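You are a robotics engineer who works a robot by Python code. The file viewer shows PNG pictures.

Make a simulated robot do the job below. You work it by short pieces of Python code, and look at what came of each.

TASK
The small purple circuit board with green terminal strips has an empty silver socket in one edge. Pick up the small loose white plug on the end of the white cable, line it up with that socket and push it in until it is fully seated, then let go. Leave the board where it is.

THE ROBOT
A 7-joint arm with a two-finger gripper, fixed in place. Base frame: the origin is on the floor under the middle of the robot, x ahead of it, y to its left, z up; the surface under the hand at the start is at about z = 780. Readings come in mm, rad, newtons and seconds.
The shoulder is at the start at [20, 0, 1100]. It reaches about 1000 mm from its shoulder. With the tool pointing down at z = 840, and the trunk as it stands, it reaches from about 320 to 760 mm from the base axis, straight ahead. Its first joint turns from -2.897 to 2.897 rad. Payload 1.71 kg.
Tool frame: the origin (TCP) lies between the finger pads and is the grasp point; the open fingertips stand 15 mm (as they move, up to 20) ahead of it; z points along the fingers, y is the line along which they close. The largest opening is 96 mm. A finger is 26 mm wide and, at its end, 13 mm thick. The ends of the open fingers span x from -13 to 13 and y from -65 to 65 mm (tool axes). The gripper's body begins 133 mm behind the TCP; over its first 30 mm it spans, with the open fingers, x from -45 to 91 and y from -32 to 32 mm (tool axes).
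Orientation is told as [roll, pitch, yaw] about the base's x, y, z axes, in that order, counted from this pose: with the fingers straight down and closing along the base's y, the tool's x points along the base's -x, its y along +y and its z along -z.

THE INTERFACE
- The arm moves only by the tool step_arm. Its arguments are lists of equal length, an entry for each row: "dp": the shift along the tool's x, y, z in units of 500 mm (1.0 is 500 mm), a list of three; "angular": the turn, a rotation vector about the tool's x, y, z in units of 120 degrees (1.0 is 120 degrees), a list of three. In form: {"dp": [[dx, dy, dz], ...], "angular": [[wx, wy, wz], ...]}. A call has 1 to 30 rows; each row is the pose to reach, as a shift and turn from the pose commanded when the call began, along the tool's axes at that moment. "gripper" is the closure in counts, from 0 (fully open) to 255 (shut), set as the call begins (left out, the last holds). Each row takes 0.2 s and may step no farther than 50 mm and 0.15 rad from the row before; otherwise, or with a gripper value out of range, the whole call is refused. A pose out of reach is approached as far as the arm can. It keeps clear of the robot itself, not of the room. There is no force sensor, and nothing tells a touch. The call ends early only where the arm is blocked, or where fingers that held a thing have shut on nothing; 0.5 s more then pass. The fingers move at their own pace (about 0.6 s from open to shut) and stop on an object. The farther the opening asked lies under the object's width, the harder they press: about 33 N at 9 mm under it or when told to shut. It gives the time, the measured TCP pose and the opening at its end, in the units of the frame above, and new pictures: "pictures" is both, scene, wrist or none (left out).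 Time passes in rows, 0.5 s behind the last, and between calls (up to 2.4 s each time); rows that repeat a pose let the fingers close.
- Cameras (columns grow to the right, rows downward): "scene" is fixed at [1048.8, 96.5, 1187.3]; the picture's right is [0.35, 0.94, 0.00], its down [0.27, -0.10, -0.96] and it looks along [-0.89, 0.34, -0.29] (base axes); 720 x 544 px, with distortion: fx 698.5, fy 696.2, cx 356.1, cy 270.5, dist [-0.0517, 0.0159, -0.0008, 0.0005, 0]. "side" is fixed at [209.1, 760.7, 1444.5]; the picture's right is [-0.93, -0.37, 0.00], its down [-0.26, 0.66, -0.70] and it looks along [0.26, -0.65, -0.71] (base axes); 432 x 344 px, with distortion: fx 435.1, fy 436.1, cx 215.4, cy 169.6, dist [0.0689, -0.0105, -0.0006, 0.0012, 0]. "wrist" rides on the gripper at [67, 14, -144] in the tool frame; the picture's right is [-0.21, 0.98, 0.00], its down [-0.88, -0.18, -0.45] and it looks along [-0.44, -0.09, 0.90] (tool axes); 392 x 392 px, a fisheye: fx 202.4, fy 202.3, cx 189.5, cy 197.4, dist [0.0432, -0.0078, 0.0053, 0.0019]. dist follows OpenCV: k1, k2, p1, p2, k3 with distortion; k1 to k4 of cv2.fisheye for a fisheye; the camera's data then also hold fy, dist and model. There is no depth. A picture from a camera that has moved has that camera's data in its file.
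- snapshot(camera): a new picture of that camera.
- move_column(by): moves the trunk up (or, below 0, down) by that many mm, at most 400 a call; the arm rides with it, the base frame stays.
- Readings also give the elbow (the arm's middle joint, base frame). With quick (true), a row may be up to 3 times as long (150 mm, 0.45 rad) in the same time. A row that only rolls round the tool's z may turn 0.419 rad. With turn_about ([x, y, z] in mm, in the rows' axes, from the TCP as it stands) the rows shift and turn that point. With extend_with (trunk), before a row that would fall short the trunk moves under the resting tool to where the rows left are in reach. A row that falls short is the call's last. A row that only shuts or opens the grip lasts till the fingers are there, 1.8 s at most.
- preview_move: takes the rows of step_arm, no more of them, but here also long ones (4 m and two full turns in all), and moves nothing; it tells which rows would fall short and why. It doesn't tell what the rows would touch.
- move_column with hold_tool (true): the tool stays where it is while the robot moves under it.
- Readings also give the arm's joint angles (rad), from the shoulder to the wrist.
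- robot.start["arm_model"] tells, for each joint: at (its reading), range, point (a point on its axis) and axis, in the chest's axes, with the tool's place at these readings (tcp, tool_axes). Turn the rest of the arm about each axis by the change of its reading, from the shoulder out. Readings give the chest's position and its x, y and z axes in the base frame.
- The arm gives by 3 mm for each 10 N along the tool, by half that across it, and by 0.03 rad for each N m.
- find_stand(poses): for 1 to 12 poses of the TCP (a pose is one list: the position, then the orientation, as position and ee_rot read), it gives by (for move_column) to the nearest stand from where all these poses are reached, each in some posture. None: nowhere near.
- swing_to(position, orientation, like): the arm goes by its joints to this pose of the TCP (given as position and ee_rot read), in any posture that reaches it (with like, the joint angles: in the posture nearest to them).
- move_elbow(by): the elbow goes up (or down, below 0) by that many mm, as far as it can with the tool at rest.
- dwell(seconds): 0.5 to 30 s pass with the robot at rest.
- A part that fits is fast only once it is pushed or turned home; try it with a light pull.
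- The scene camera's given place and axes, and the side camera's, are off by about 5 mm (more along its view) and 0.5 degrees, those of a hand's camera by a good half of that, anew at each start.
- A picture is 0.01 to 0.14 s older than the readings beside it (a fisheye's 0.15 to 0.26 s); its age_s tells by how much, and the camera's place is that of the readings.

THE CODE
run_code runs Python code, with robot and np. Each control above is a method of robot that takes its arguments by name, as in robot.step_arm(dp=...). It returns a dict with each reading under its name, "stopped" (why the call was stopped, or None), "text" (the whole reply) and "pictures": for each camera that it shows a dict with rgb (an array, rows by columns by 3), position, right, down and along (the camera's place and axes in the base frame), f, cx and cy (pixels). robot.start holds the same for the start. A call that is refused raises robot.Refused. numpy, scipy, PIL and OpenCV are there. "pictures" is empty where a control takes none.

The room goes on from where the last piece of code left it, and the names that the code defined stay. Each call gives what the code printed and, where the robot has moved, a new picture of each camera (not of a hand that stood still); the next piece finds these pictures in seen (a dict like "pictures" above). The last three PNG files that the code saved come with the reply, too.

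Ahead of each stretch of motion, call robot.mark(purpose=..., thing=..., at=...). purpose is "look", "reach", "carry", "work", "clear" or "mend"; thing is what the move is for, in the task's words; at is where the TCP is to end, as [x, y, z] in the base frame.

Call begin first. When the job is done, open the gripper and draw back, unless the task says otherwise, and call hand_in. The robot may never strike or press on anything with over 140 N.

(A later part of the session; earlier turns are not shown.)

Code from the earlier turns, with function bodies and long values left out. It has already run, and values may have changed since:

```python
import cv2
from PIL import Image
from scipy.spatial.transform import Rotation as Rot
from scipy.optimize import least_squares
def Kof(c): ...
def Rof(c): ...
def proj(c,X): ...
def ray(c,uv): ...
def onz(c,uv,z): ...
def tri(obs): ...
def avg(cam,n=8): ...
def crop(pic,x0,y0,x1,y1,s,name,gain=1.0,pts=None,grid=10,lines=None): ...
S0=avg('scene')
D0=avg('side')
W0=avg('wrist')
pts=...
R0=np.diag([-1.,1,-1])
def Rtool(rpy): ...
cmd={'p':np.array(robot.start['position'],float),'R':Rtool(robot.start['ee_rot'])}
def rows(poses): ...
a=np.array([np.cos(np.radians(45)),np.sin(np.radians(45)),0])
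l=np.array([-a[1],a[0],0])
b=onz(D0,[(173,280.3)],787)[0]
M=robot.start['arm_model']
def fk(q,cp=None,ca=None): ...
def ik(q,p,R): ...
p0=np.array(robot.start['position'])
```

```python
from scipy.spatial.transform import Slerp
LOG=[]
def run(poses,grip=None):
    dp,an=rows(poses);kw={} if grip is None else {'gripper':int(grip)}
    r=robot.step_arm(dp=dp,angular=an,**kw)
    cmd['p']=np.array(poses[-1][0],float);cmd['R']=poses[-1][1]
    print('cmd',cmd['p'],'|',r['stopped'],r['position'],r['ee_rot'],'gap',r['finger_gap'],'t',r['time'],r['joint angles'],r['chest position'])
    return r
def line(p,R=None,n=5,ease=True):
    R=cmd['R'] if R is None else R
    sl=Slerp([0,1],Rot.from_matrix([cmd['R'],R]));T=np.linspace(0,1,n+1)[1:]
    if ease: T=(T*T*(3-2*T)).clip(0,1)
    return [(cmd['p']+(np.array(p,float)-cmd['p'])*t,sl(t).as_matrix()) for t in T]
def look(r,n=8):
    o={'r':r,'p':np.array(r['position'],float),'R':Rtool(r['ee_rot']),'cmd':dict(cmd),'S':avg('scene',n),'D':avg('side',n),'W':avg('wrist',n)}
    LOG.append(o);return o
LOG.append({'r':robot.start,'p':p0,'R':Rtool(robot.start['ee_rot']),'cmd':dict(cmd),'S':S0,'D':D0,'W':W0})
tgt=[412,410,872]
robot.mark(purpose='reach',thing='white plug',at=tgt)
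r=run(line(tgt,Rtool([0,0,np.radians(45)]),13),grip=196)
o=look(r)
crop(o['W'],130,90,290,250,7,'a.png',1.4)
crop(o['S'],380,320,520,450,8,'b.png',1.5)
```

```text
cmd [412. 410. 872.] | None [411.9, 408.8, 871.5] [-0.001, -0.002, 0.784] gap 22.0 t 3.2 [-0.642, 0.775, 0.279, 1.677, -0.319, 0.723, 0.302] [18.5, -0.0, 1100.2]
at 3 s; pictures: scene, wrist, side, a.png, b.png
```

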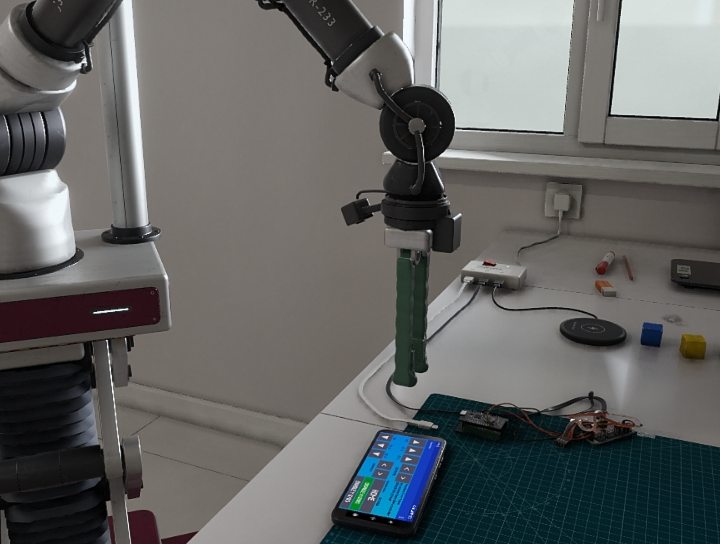

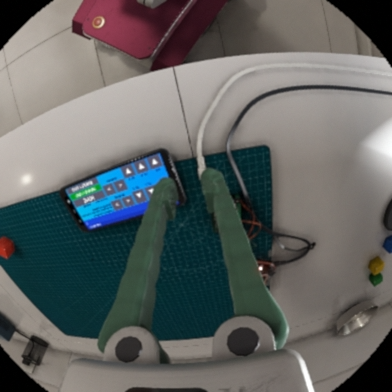

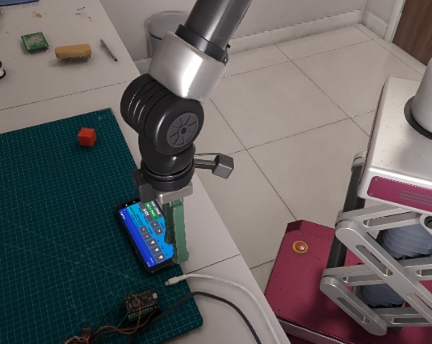

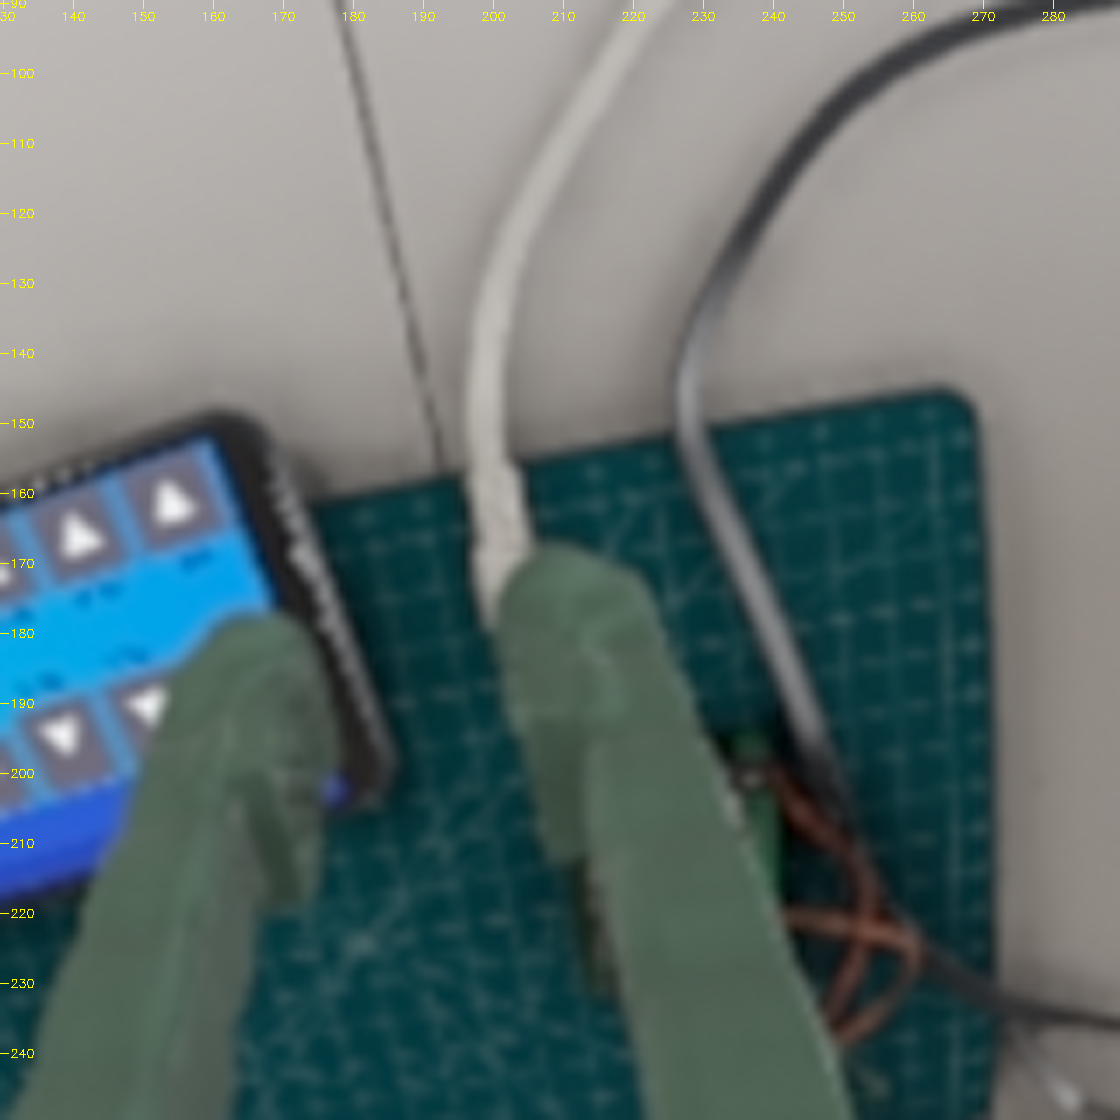

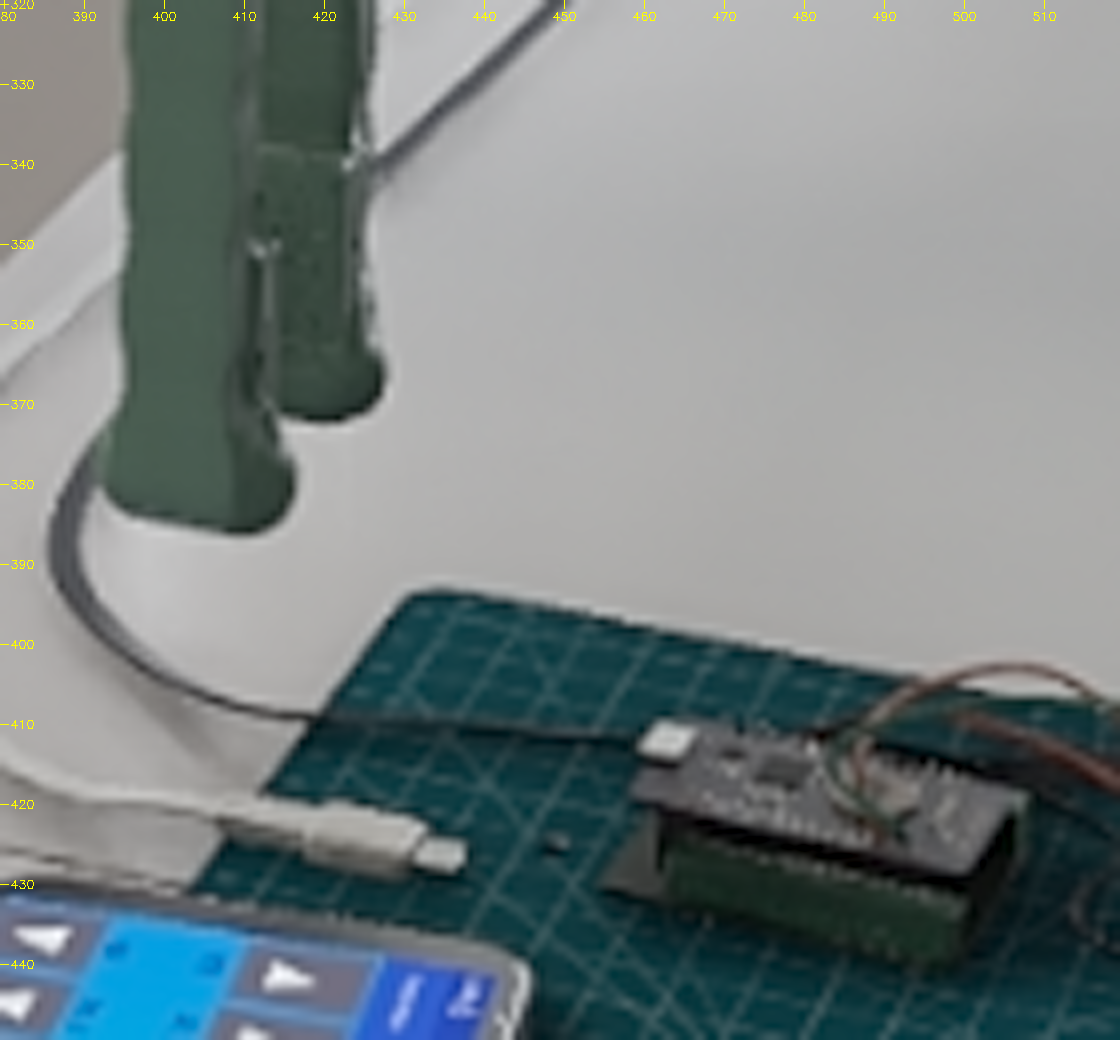

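```python
o1=o
def rect(c,z,cen,yaw,w,h,res,im=None):
    a=np.array([np.cos(yaw),np.sin(yaw)]);l=np.array([-a[1],a[0]])
    U,V=np.meshgrid((np.arange(int(w/res))-int(w/res)/2)*res,(np.arange(int(h/res))-int(h/res)/2)*res)
    XY=np.array(cen[:2])+U[...,None]*a-V[...,None]*l
    X=np.dstack([XY,np.full(U.shape,z)])
    uv=proj(c,X.reshape(-1,3)).reshape(U.shape+(2,)).astype(np.float32)
    return cv2.remap((c['rgb'] if im is None else im).astype(np.float32),uv[...,0],uv[...,1],cv2.INTER_CUBIC),X
def proj(c,X):
    X=np.atleast_2d(np.array(X,float)); Y=(X-c['position'])@Rof(c).T;k=c['dist']
    if c['model']=='fisheye':
        r=np.hypot(Y[:,0],Y[:,1]); th=np.arctan2(r,Y[:,2])
        td=th*(1+k[0]*th**2+k[1]*th**4+k[2]*th**6+k[3]*th**8)
        s=td/np.maximum(r,1e-9)
        return np.c_[c['f']*Y[:,0]*s+c['cx'],c['fy']*Y[:,1]*s+c['cy']]
    x=Y[:,0]/Y[:,2];y=Y[:,1]/Y[:,2];r2=x*x+y*y;s=1+k[0]*r2+k[1]*r2**2+k[4]*r2**3
    return np.c_[c['f']*(x*s+2*k[2]*x*y+k[3]*(r2+2*x*x))+c['cx'],c['fy']*(y*s+k[2]*(r2+2*y*y)+2*k[3]*x*y)+c['cy']]
def sv(im,name,g=1.5): Image.fromarray((255*(im.clip(0,255)/255)**(1/g)).astype(np.uint8)).save(name)
crop(o['S'],380,330,440,395,16,'a.png',1.5)
crop(o['D'],155,225,205,295,15,'b.png',1.4)
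ims=[rect(c,781,(490,430),np.radians(35),260,300,.5)[0] for c in (S0,D0,o['W'])]
sv(np.hstack(ims),'c.png',1.8)
```

```text
at 3 s; pictures: a.png, b.png, c.png
```

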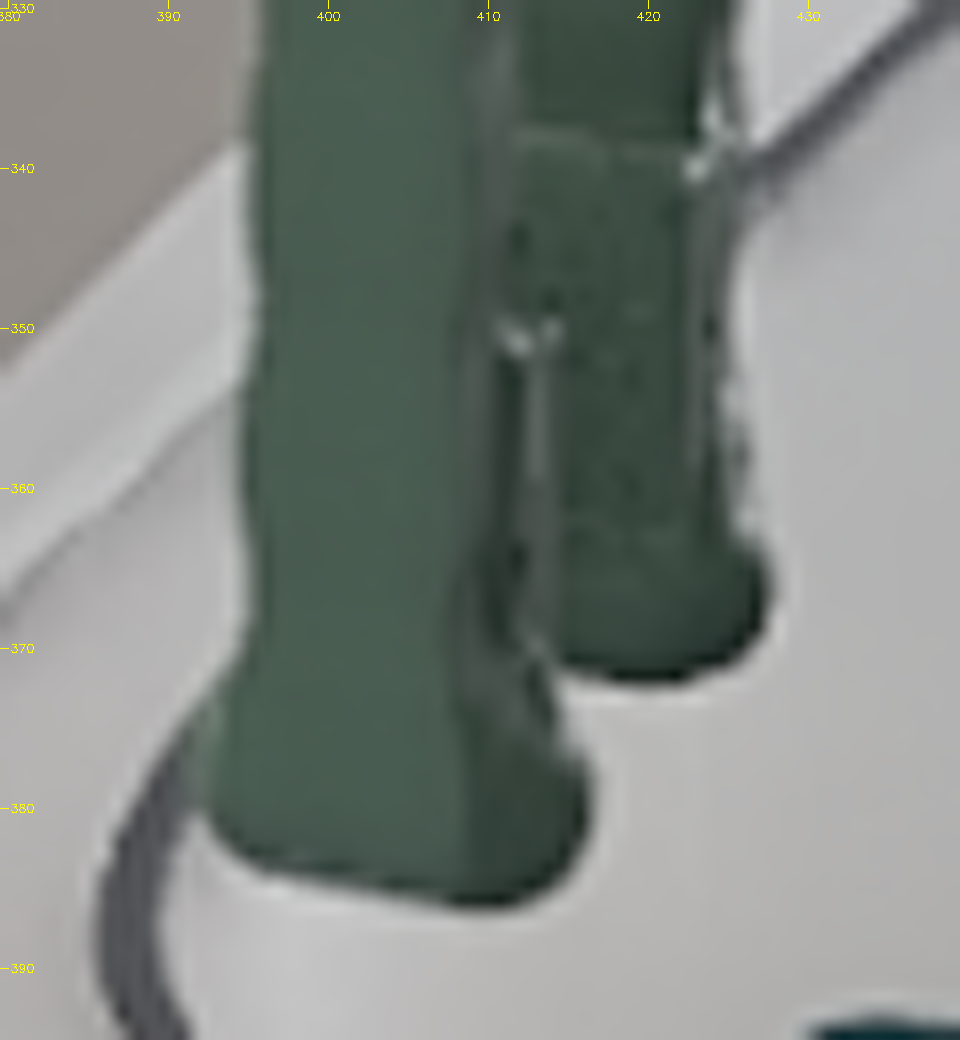

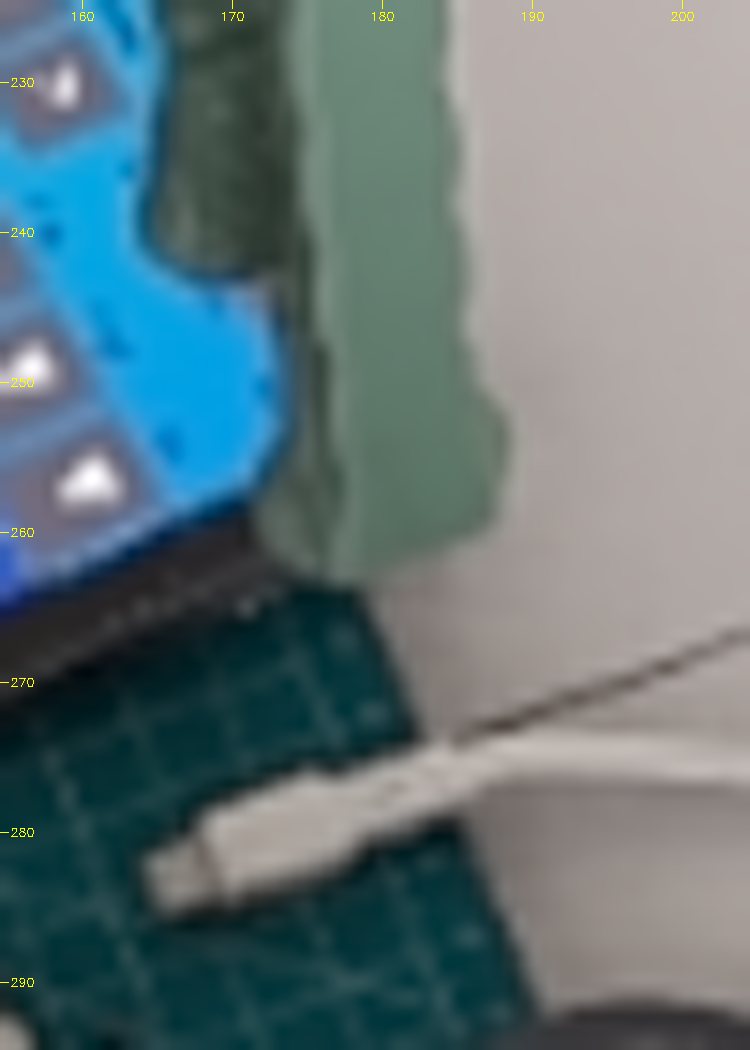

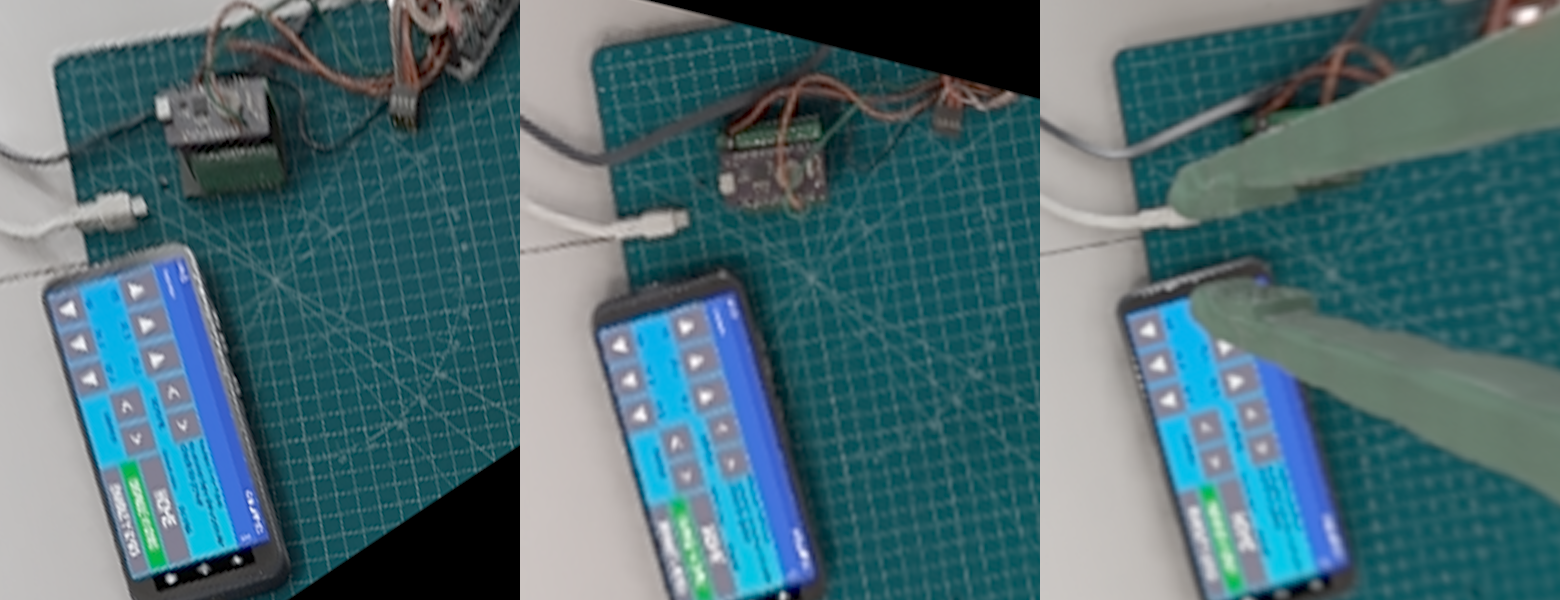

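```python
from scipy.ndimage import gaussian_filter
def adj(c,d):
    c=dict(c);R=Rof(c);U,_,Vt=np.linalg.svd(R);R=U@Vt
    c['position']=c['position']+R.T@d[:3];R=Rot.from_rotvec(np.radians(d[3:6])).as_matrix()@R
    c['right'],c['down'],c['along']=R;return c
def centroid(c,uv,r=3):
    uv=np.array(uv,float);g=c['rgb'].min(2)
    for i in range(5):
        Y,X=np.mgrid[:g.shape[0],:g.shape[1]];m=np.hypot(X-uv[0],Y-uv[1])<r
        v=g[m];w=(v-(v.max()*.35+np.percentile(v,30)*.65)).clip(0)
        uv=np.array([(X[m]*w).sum(),(Y[m]*w).sum()])/w.sum()
    return uv
# phone arrows from the rectified pictures
def r2w(px,py,k): 
    yaw=np.radians(35);a=np.array([np.cos(yaw),np.sin(yaw)]);l=np.array([-a[1],a[0]])
    return np.r_[np.array([490,430])+(px-520*k-260)*.5*a-(py-300)*.5*l,781]
arr=[[(68,311),(620,346),(1147,329)],[(79,346),(629,380),(1157,365)],[(90,380),(639,415),(1168,400)],[(137,292),(687,328)],[(146,326),(697,362)],[(156,360),(706,397),(1236,382)]]
FREE=[]
for A in arr:
    ob=[]
    for k,p in enumerate(A):
        key=['S','D',1][k];c=[S0,D0,o1['W']][k]
        ob.append((key,centroid(c,proj(c,r2w(*p,k))[0],[4,3,4.5][k])))
    FREE.append(ob)
MAT0=[[('S',(476,460)),('D',(126,276)),(1,(181.3,224.3))],[('S',(432,393.3)),('D',(202,325)),(1,(267.5,146)),(0,(303,56))],[('D',(110,107.5)),(0,(167.5,238))]]
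FING=[(0,'S',-1,1,(265,185.7)),(0,'S',-1,-1,(122.2,195)),(0,'D',1,-1,(202,23)),(0,'D',1,1,(173.8,56.2)),(0,0,1,1,(252,169.3)),(0,0,1,-1,(125.5,194)),
(1,'S',-1,1,(421.6,366.2)),(1,'S',-1,-1,(410.3,380)),(1,'D',-1,-1,(168.3,239)),(1,'D',-1,1,(175.5,258.5)),(1,'D',1,1,(184.2,254.3)),(1,1,1,1,(208.8,175)),(1,1,1,-1,(166.5,185.3))]
NP=30
def cams(x):
    C={'S':adj(S0,x[:6]),'D':adj(D0,x[6:12])}
    for i in range((len(x)-NP)//6): C[i]=adj(LOG[i]['W'],x[12:18]+x[NP+6*i:NP+6*i+6])
    return C
def sph(x,i,sx,sy):
    g=LOG[i]['r']['finger_gap']
    t=np.array([sx*(6.5+x[19]),sy*(g/2+6.5+x[20+(i>0)]),(8.5+x[22]) if i==0 else 13.3+x[23]])
    return LOG[i]['p']+LOG[i]['R']@t
def resid(x,MAT,wm,split=False):
    C=cams(x);z=781+x[18]
    pr=np.r_[x[:6]/[5,5,8,.5,.5,.5],x[6:12]/[5,5,8,.5,.5,.5],x[12:18]/[3,3,4,.3,.3,.3],x[18]/5,x[19:22]/1.5,x[22:24]/.5,x[24:NP],x[NP:]/np.tile([.4,.4,.4,.1,.1,.1],(len(x)-NP)//6)]
    f=np.concatenate([proj(C[k],sph(x,i,sx,sy))[0]-uv for i,k,sx,sy,uv in FING])
    fr=np.concatenate([np.ravel(tri([(C[k],uv) for k,uv in ob])[1]) for ob in FREE])
    m=np.concatenate([(proj(C[k2],onz(C[k1],u1,z))-u2).ravel() for k1,u1,k2,u2 in MAT])
    if split: return pr,f,fr,m
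    return np.r_[pr,f/.6,fr/.3,m/wm]
MAT=[(ob[0][0],np.array([ob[0][1]]),k,np.array([uv])) for ob in MAT0 for k,uv in ob[1:]]
x=np.zeros(NP+12)
x=least_squares(resid,x,args=(MAT,.8)).x
print(x);[print(v) for v in resid(x,MAT,1,True)[1:]]
def feat(c,z,cen=(560,380),w=440,h=460,res=.5):
    im,X=rect(c,z,cen,np.radians(43),w,h,res)
    mask=(im[...,0]<.72*im[...,1])&(im[...,2]>.93*im[...,1])&(im[...,2]<1.3*im[...,1])&(im[...,1]<115)&(im[...,1]>15)
    g=im.mean(2);g=gaussian_filter(g,1.6)-gaussian_filter(g,7)
    return g,cv2.erode(mask.astype(np.uint8),np.ones((17,17))),X
def match(c1,c2,z,sr=7,hw=22,thr=.6):
    g1,m1,X=feat(c1,z);g2,m2,_=feat(c2,z);A=[];B=[]
    ex=X[0,1]-X[0,0];ey=X[1,0]-X[0,0]
    for i in range(40,g1.shape[0]-40,30):
        for j in range(40,g1.shape[1]-40,30):
            sl=np.s_[i-hw:i+hw+1,j-hw:j+hw+1]
            if m1[sl].min()<1 or m2[sl].min()<1: continue
            R=cv2.matchTemplate(g2[i-hw-sr:i+hw+sr+1,j-hw-sr:j+hw+sr+1],g1[sl],cv2.TM_CCOEFF_NORMED)
            a,b=np.unravel_index(R.argmax(),R.shape)
            if R.max()<thr or min(a,b)==0 or max(a,b)==2*sr: continue
            da=.5*(R[a-1,b]-R[a+1,b])/(R[a-1,b]-2*R[a,b]+R[a+1,b]);db=.5*(R[a,b-1]-R[a,b+1])/(R[a,b-1]-2*R[a,b]+R[a,b+1])
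            A.append(X[i,j]);B.append(X[i,j]+(a+da-sr)*ey+(b+db-sr)*ex)
    if not A: return None
    return proj(c1,A),proj(c2,B),np.array(B)-A
def refit(pairs,its=2):
    global x,C,MAT
    for it in range(its):
        C=cams(x);MAT=[]
        for k1,k2 in pairs:
            m=match(C[k1],C[k2],781+x[18])
            if m is None: continue
            print(k1,k2,len(m[0]),np.median(m[2],0),m[2].std(0));MAT.append((k1,m[0],k2,m[1]))
        x=least_squares(resid,x,args=(MAT,.3),loss='soft_l1',f_scale=1.5).x
    C=cams(x);print(x);rr=resid(x,MAT,1,True);print(rr[1],rr[2].std(),rr[3].std())
refit([('S','D'),('S',1),('D',1),('S',0),('D',0)],3)
```

```text
[-1.097  0.291 12.712 -0.158 -0.711 -0.023  2.024 -2.41   7.202  0.265  0.023  0.276  0.653  0.148 -4.554 -0.094 -0.192  0.064  3.723  0.638  0.623  1.179
  0.046  0.033  0.     0.     0.    -0.     0.     0.     0.536  0.634  0.15   0.111 -0.099  0.01  -0.524 -0.631 -0.195 -0.121  0.077 -0.003]
[ 0.409  0.188 -0.273  0.118  0.167 -0.183  0.124 -0.136  0.16   0.855  1.056  0.411 -0.169 -0.286 -0.113 -0.656 -0.396  0.595  0.192 -0.516  0.105  0.581
 -0.467  0.329 -0.947 -1.611]
[-0.078 -0.014 -0.039  0.011  0.03   0.002 -0.01  -0.023 -0.033  0.015 -0.015 -0.039  0.066  0.024  0.051 -0.007 -0.026  0.028  0.009  0.003  0.005 -0.003
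 -0.015 -0.005 -0.008  0.006 -0.076 -0.023 -0.01   0.048 -0.029  0.041]
[-0.552  0.04   0.309  0.422  0.581 -1.805  0.942 -0.605 -0.179 -0.704 -0.329  0.46 ]
S D 101 [ 0.693 -0.205  0.   ] [0.293 0.32  0.   ]
S 1 62 [ 0.484 -0.221  0.   ] [0.444 0.229 0.   ]
D 1 211 [ 0.211 -0.548  0.   ] [0.332 0.431 0.   ]
S 0 129 [-0.691  0.141  0.   ] [0.5  0.48 0.  ]
D 0 210 [-1.161  0.029  0.   ] [0.343 0.485 0.   ]
S D 104 [-0.002 -0.004  0.   ] [0.072 0.085 0.   ]
S 1 63 [0.01  0.035 0.   ] [0.279 0.211 0.   ]
D 1 211 [ 0.011 -0.02   0.   ] [0.283 0.255 0.   ]
S 0 129 [ 0.012 -0.025  0.   ] [0.246 0.258 0.   ]
D 0 209 [-0.013 -0.013  0.   ] [0.295 0.305 0.   ]
S D 104 [ 0.002 -0.     0.   ] [0.071 0.082 0.   ]
S 1 63 [0.016 0.054 0.   ] [0.279 0.211 0.   ]
D 1 211 [ 0.008 -0.015  0.   ] [0.283 0.254 0.   ]
S 0 129 [ 0.015 -0.021  0.   ] [0.246 0.257 0.   ]
D 0 210 [-0.011 -0.017  0.   ] [0.294 0.307 0.   ]
[-1.15  -0.469 11.992 -0.107 -0.682  0.155  1.465  1.719  6.334 -0.027 -0.029  0.106  1.041  0.11  -5.462  0.004 -0.176  0.003  4.768  0.633  0.961  1.323
 -0.015  0.078 -0.     0.     0.     0.     0.    -0.     0.958  0.666  0.335  0.131 -0.038 -0.033 -0.852 -0.659 -0.4   -0.13   0.019  0.033]
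[ 1.606  0.267  0.234 -0.127 -0.214 -0.084 -0.231 -0.153 -0.378  0.382  0.344  0.243 -0.098 -0.103 -0.162 -0.394 -0.242  0.324  0.465 -0.754  0.362  0.331
 -0.652  0.185 -1.173 -1.73 ] 0.04418932579728476 0.09904231278194894
at 3 s; pictures: none, as the robot has not moved
```

```python
for k,ob in pts.items():
    X,e=tri([(c,uv[1]) for c,uv in zip((C['S'],C['D'],C[0]),ob)]);print(k,X,np.array(e).ravel())
def gridfit(c,z):
    g,m,X=feat(c,z);s=m>0;v=g[s][::3];XY=X[s][::3,:2]-[500,400]
    from scipy.optimize import minimize
    for a0 in (43,133):
        f=lambda p:-abs((v*np.exp(2j*np.pi*(XY@[np.cos(np.radians(p[0])),np.sin(np.radians(p[0]))])/p[1])).mean())
        b=min([(a,p) for a in np.arange(a0-3,a0+3.1,.7) for p in np.arange(9.5,10.6,.1)],key=f)
        print(minimize(f,b,method='Nelder-Mead').x)
gridfit(C['D'],781+x[18]);gridfit(C['S'],781+x[18])
sv(np.vstack([rect(c,792,(414,424),np.radians(45),80,36,.08)[0] for c in (C['S'],C['D'])]),'a.png',1.3)
sv(np.vstack([rect(c,802,(442,481),np.radians(41),80,46,.08)[0] for c in (C['S'],C['D'])]),'b.png',1.6)
```

```text
sock [424.236 471.146 802.942] [-0.155 -0.1    0.033  0.119  0.015  0.105]
tip [420.553 438.133 789.171] [ 0.314  0.099  0.187 -0.131]
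body [412.855 429.661 790.472] [-0.482  0.739 -0.158 -0.301  0.417 -0.261]
star [491.74  449.104 785.004] [-0.388 -0.097 -0.22   0.129]
b_near_l [431.998 460.577 800.049] [-0.129 -0.036 -0.08   0.052]
b_far_l [468.939 491.555 801.03 ] [-0.596 -0.127 -0.377  0.215]
b_far_r [450.501 512.223 799.994] [-0.502 -0.101 -0.335  0.194]
speck [419.759 456.739 786.766] [ 0.002  0.001  0.001 -0.001]
[44.988  9.945]
[135.02   9.96]
[45.004  9.943]
[135.014   9.958]
at 3 s; pictures: a.png, b.png
```

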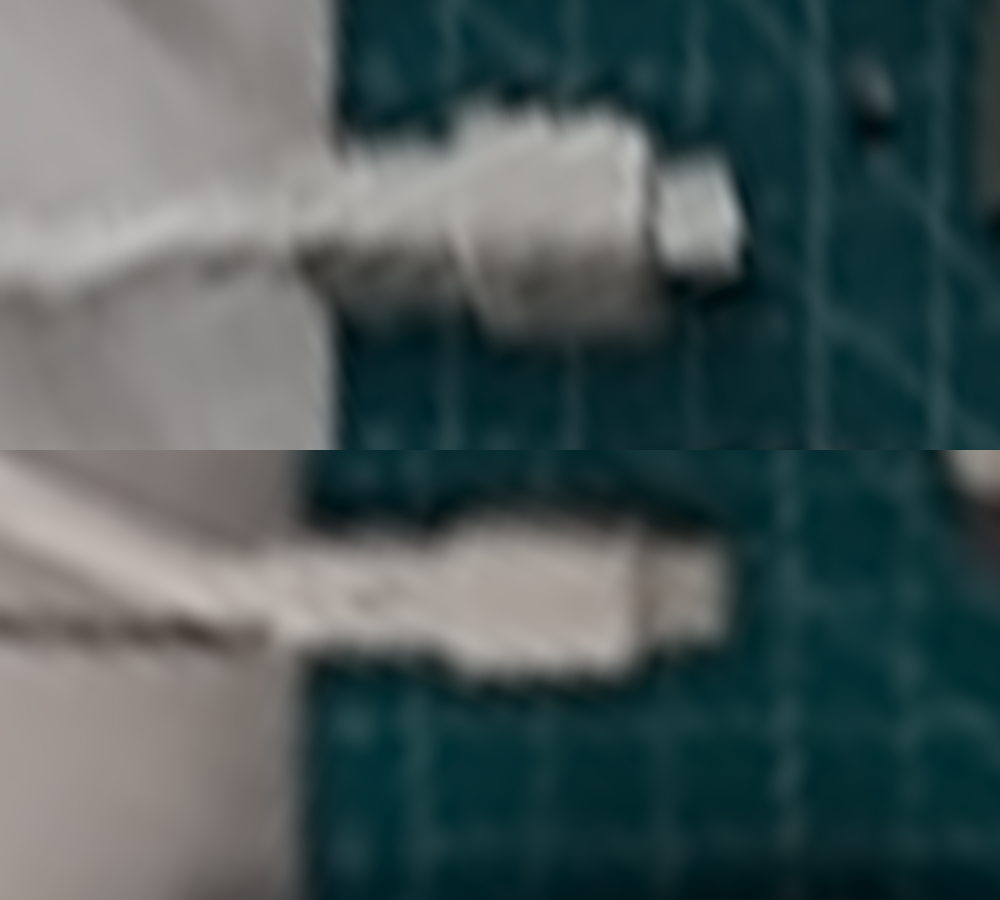

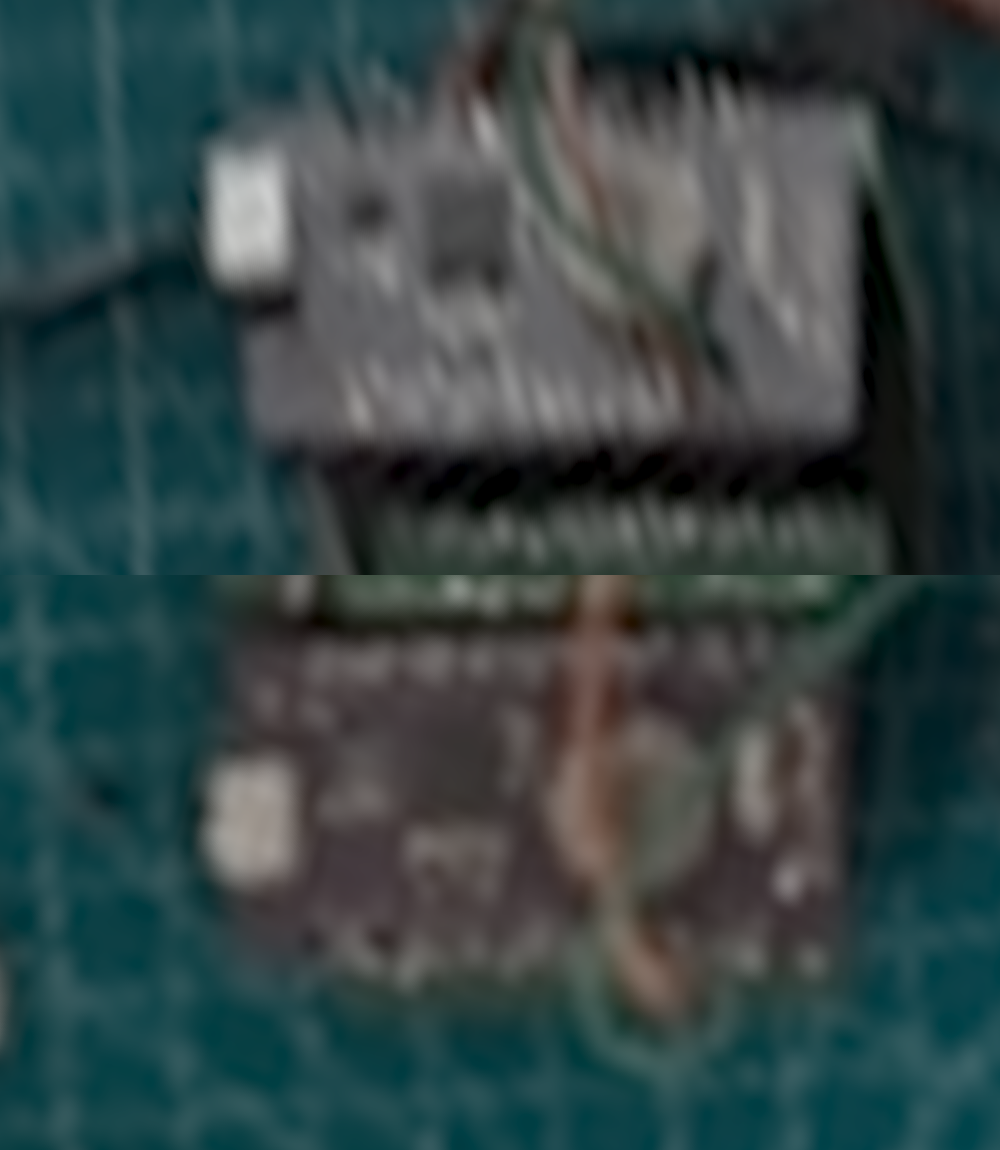

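```python
tgt=[410.9,427.6,822]
robot.mark(purpose='reach',thing='white plug',at=tgt)
r=run(line(tgt,None,6))
o2=o=look(r)
crop(o['W'],140,130,270,260,8,'a.png',1.4)
crop(o['S'],390,380,480,445,14,'b.png',1.7)
crop(o['D'],145,245,205,305,15,'c.png',1.4)
```

```text
cmd [410.9 427.6 822. ] | None [409.7, 427.9, 822.0] [-0.001, -0.002, 0.784] gap 22.0 t 5.5 [-0.691, 0.88, 0.248, 1.627, -0.337, 0.665, 0.333] [18.6, -0.0, 1100.2]
at 6 s; pictures: scene, wrist, side, a.png, b.png, c.png
```

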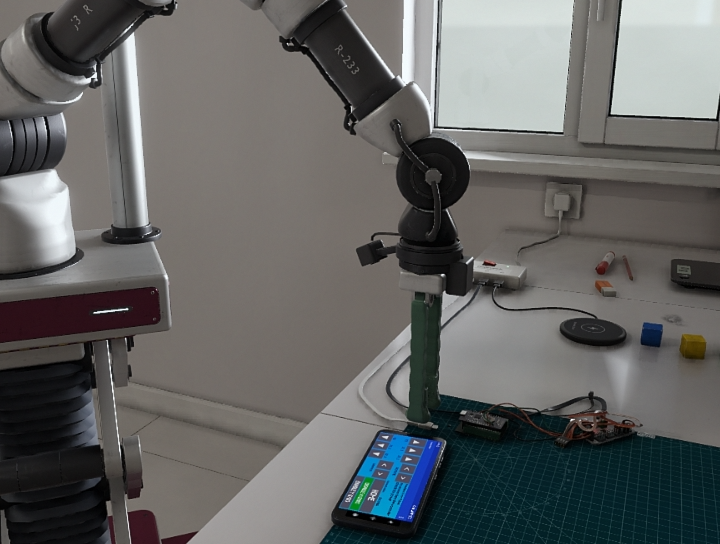

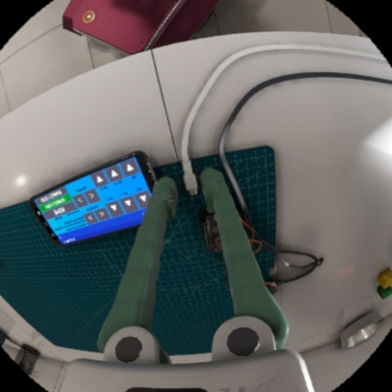

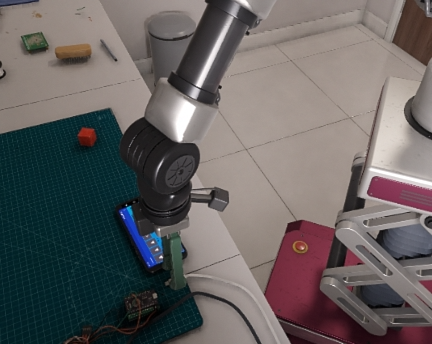

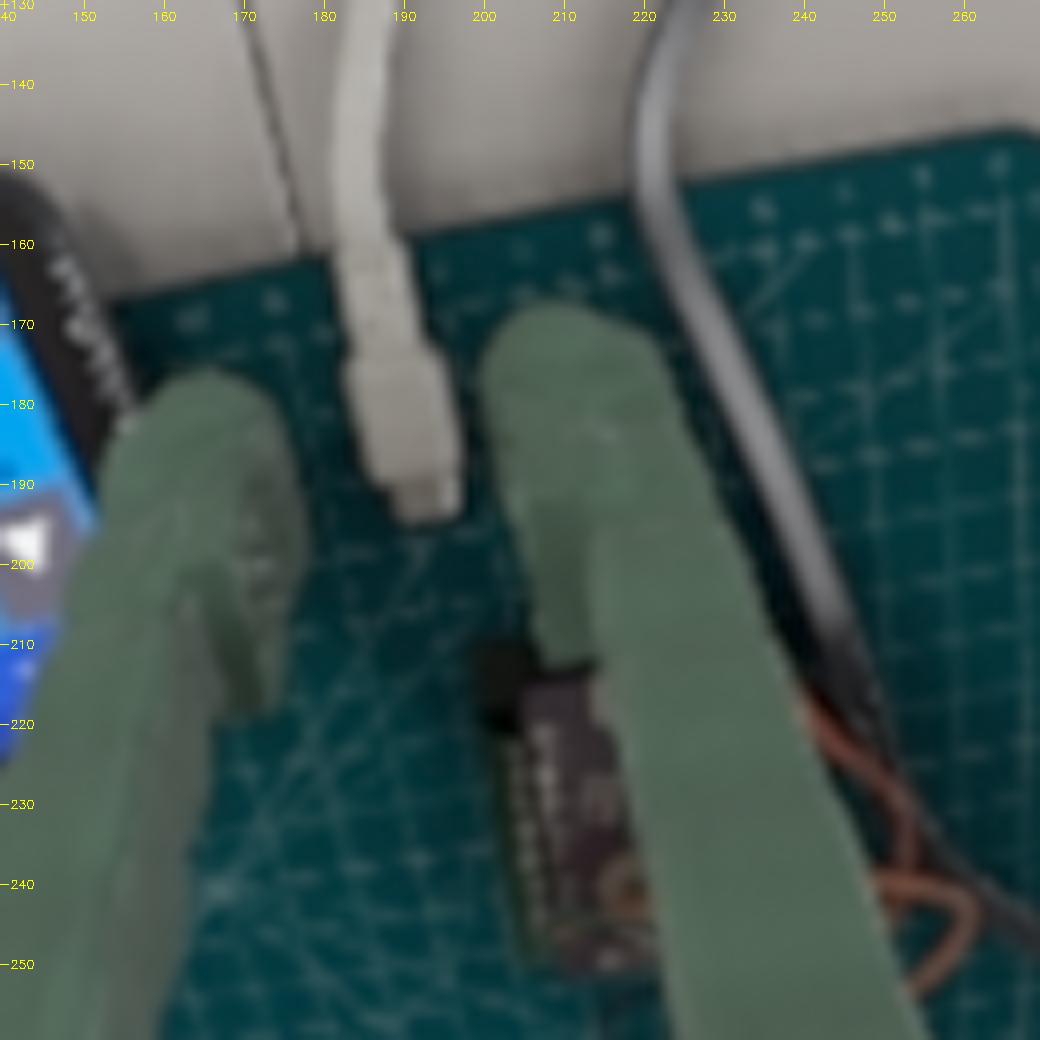

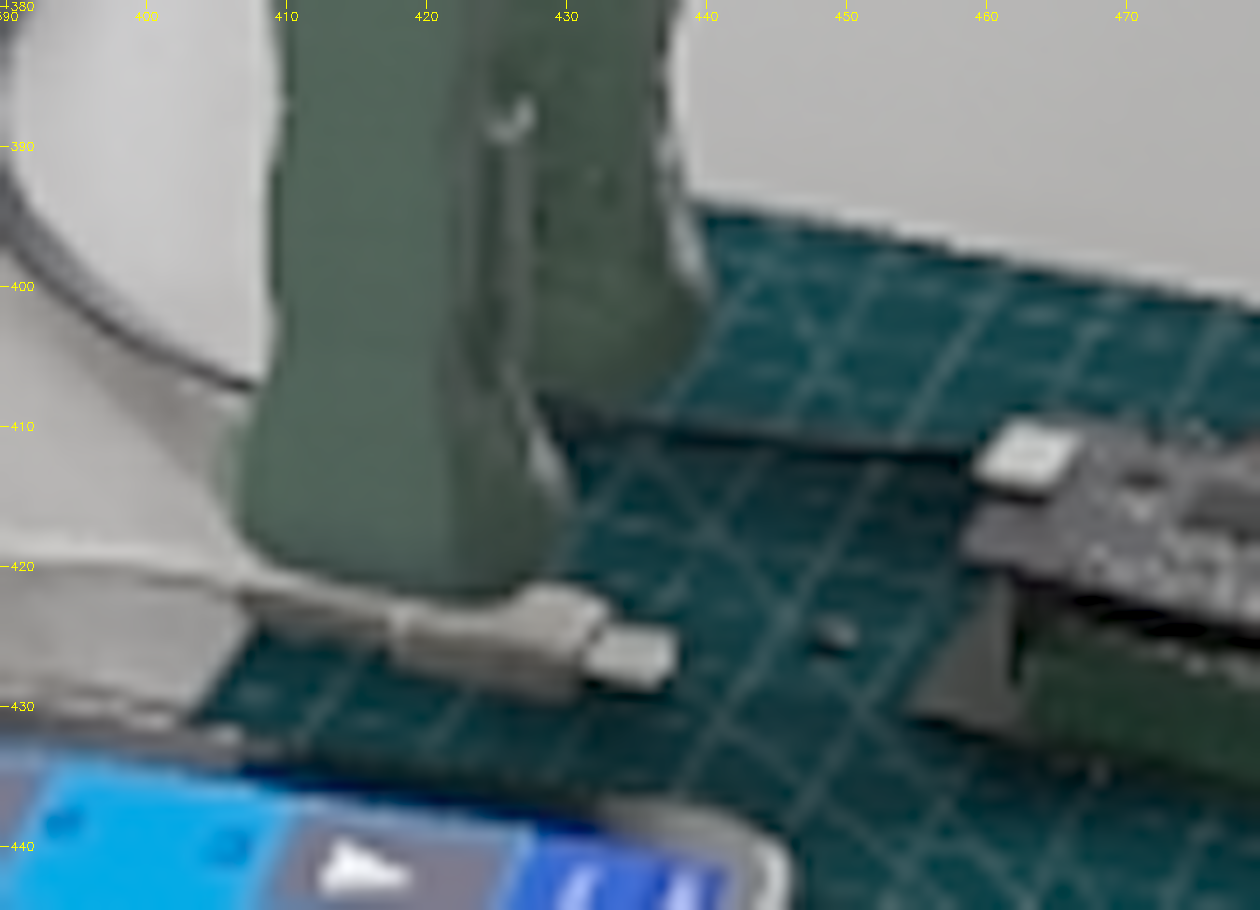

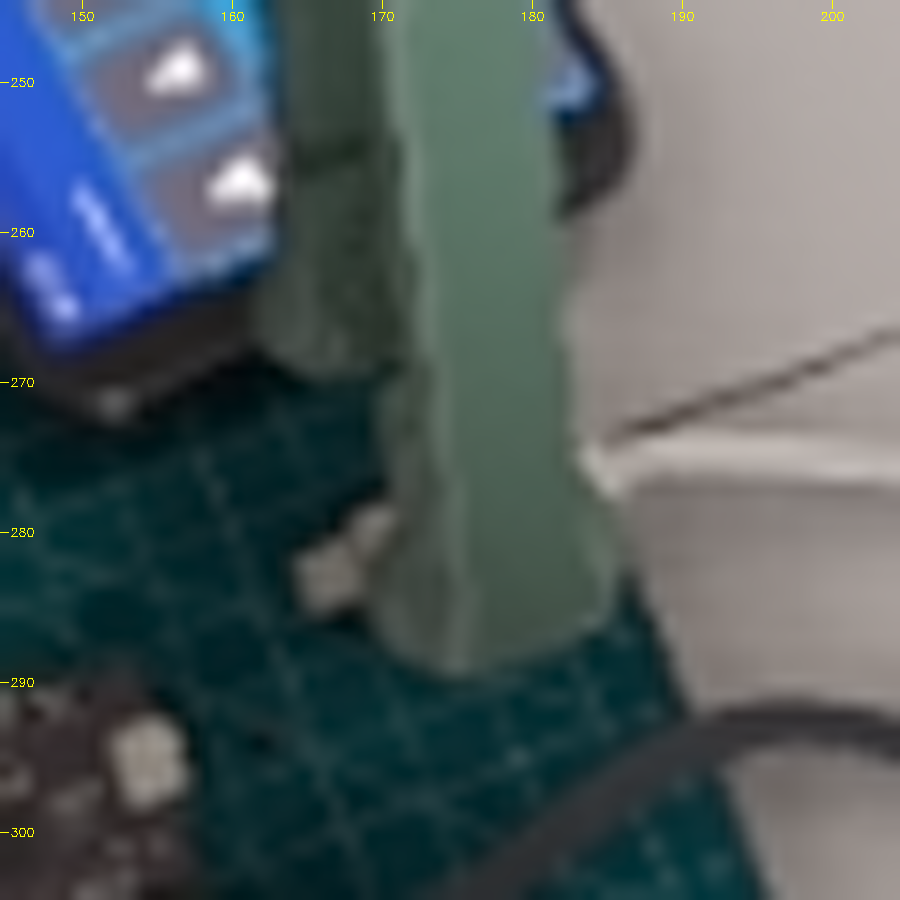

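```python
FING+= [(2,'S',-1,1,(434.4,403)),(2,'S',-1,-1,(424,416.3)),(2,'D',-1,-1,(165.6,265.7)),(2,'D',-1,1,(172.8,284)),(2,'D',1,1,(181.6,280.8))]
FING=[f for f in FING if not(f[0]==1 and f[1]==1)]+[(1,1,1,1,(208.6,176)),(1,1,1,-1,(166,184.3))]
def toolpose(x,i):
    a=adj(LOG[i]['W'],x[12:18]);b=adj(LOG[i]['W'],x[12:18]+x[NP+6*i:NP+6*i+6])
    dR=Rof(b).T@Rof(a)
    return b['position']+dR@(LOG[i]['p']-a['position']),dR@LOG[i]['R']
def sph(x,i,sx,sy):
    g=LOG[i]['r']['finger_gap']
    t=np.array([sx*(6.5+x[19]),sy*(g/2+6.5+x[20+(i>0)]),(8.5+x[22]) if i==0 else 13.3+x[23]])
    p,R=toolpose(x,i);return p+R@t
x=np.r_[x,np.zeros(6)]
refit([('S','D'),('S',1),('D',1),('S',0),('D',0),('S',2),('D',2)],2)
for i in range(3):
    p,R=toolpose(x,i);print(p,Rot.from_matrix(R@R0).as_euler('xyz'),LOG[i]['p'], LOG[i]['R'].T@(LOG[i]['W']['position']-LOG[i]['p']))
sv(np.vstack([rect(c,789.3,(411,427.3),np.radians(45),70,26,.07)[0] for c in (C['S'],C['D'],C[2])]),'a.png',1.3)
sv(np.vstack([rect(c,800.3,(442,481),np.radians(41),80,40,.1)[0] for c in (C['S'],C['D'],C[2])]),'b.png',1.6)
gridfit(C['D'],781+x[18])
```

```text
S D 104 [ 0.001 -0.001  0.   ] [0.071 0.083 0.   ]
S 1 63 [0.018 0.055 0.   ] [0.279 0.211 0.   ]
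D 1 211 [ 0.009 -0.014  0.   ] [0.283 0.254 0.   ]
S 0 129 [ 0.013 -0.021  0.   ] [0.246 0.257 0.   ]
D 0 210 [-0.01  -0.014  0.   ] [0.294 0.306 0.   ]
S 2 59 [-1.145  0.351  0.   ] [0.27  0.239 0.   ]
D 2 193 [-1.126 -0.042  0.   ] [0.305 0.322 0.   ]
S D 102 [-0.005 -0.003  0.   ] [0.07  0.069 0.   ]
S 1 62 [0.022 0.03  0.   ] [0.302 0.217 0.   ]
D 1 213 [ 0.004 -0.003  0.   ] [0.292 0.262 0.   ]
S 0 129 [ 0.033 -0.028  0.   ] [0.252 0.272 0.   ]
D 0 211 [-0.018 -0.028  0.   ] [0.295 0.314 0.   ]
S 2 62 [-0.02   0.072  0.   ] [0.244 0.214 0.   ]
D 2 195 [0.006 0.028 0.   ] [0.236 0.241 0.   ]
[-1.2   -0.478 12.047 -0.12  -0.682  0.176  2.638  2.562  4.33  -0.034 -0.025  0.124  1.362 -0.177 -5.754 -0.037 -0.206  0.037  4.185  1.068  1.05   1.069
  0.201 -0.148  0.    -0.     0.     0.    -0.    -0.     0.115  0.1   -0.098  0.158 -0.06  -0.054  0.263 -1.046 -0.412 -0.118  0.072  0.001 -0.358  0.518
  0.596 -0.017 -0.034  0.045]
[ 2.331  0.351  0.514  0.034 -0.862 -0.141 -0.965 -0.328  0.174  1.7    1.085  1.322 -0.898 -0.052 -0.851 -0.575 -0.121 -0.278  0.44  -1.671  0.829 -0.763
  0.421 -0.013  0.542  1.162 -0.366 -0.054 -0.12   0.154 -0.08  -0.024 -2.346 -1.911 -2.075 -1.889] 0.046258513464676826 0.1055569783489802
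[ 489.505  179.591 1095.531] [ 0.001 -0.003  0.001] [ 489.   179.4 1095.2] [  67.888   12.468 -143.8  ]
[410.673 408.069 871.257] [-0.002  0.     0.783] [411.9 408.8 871.5] [  65.353   14.331 -143.445]
[410.417 428.053 821.678] [-0.001 -0.002  0.785] [409.7 427.9 822. ] [  67.54    13.407 -145.149]
[45.004  9.966]
[135.047   9.983]
at 6 s; pictures: a.png, b.png
```

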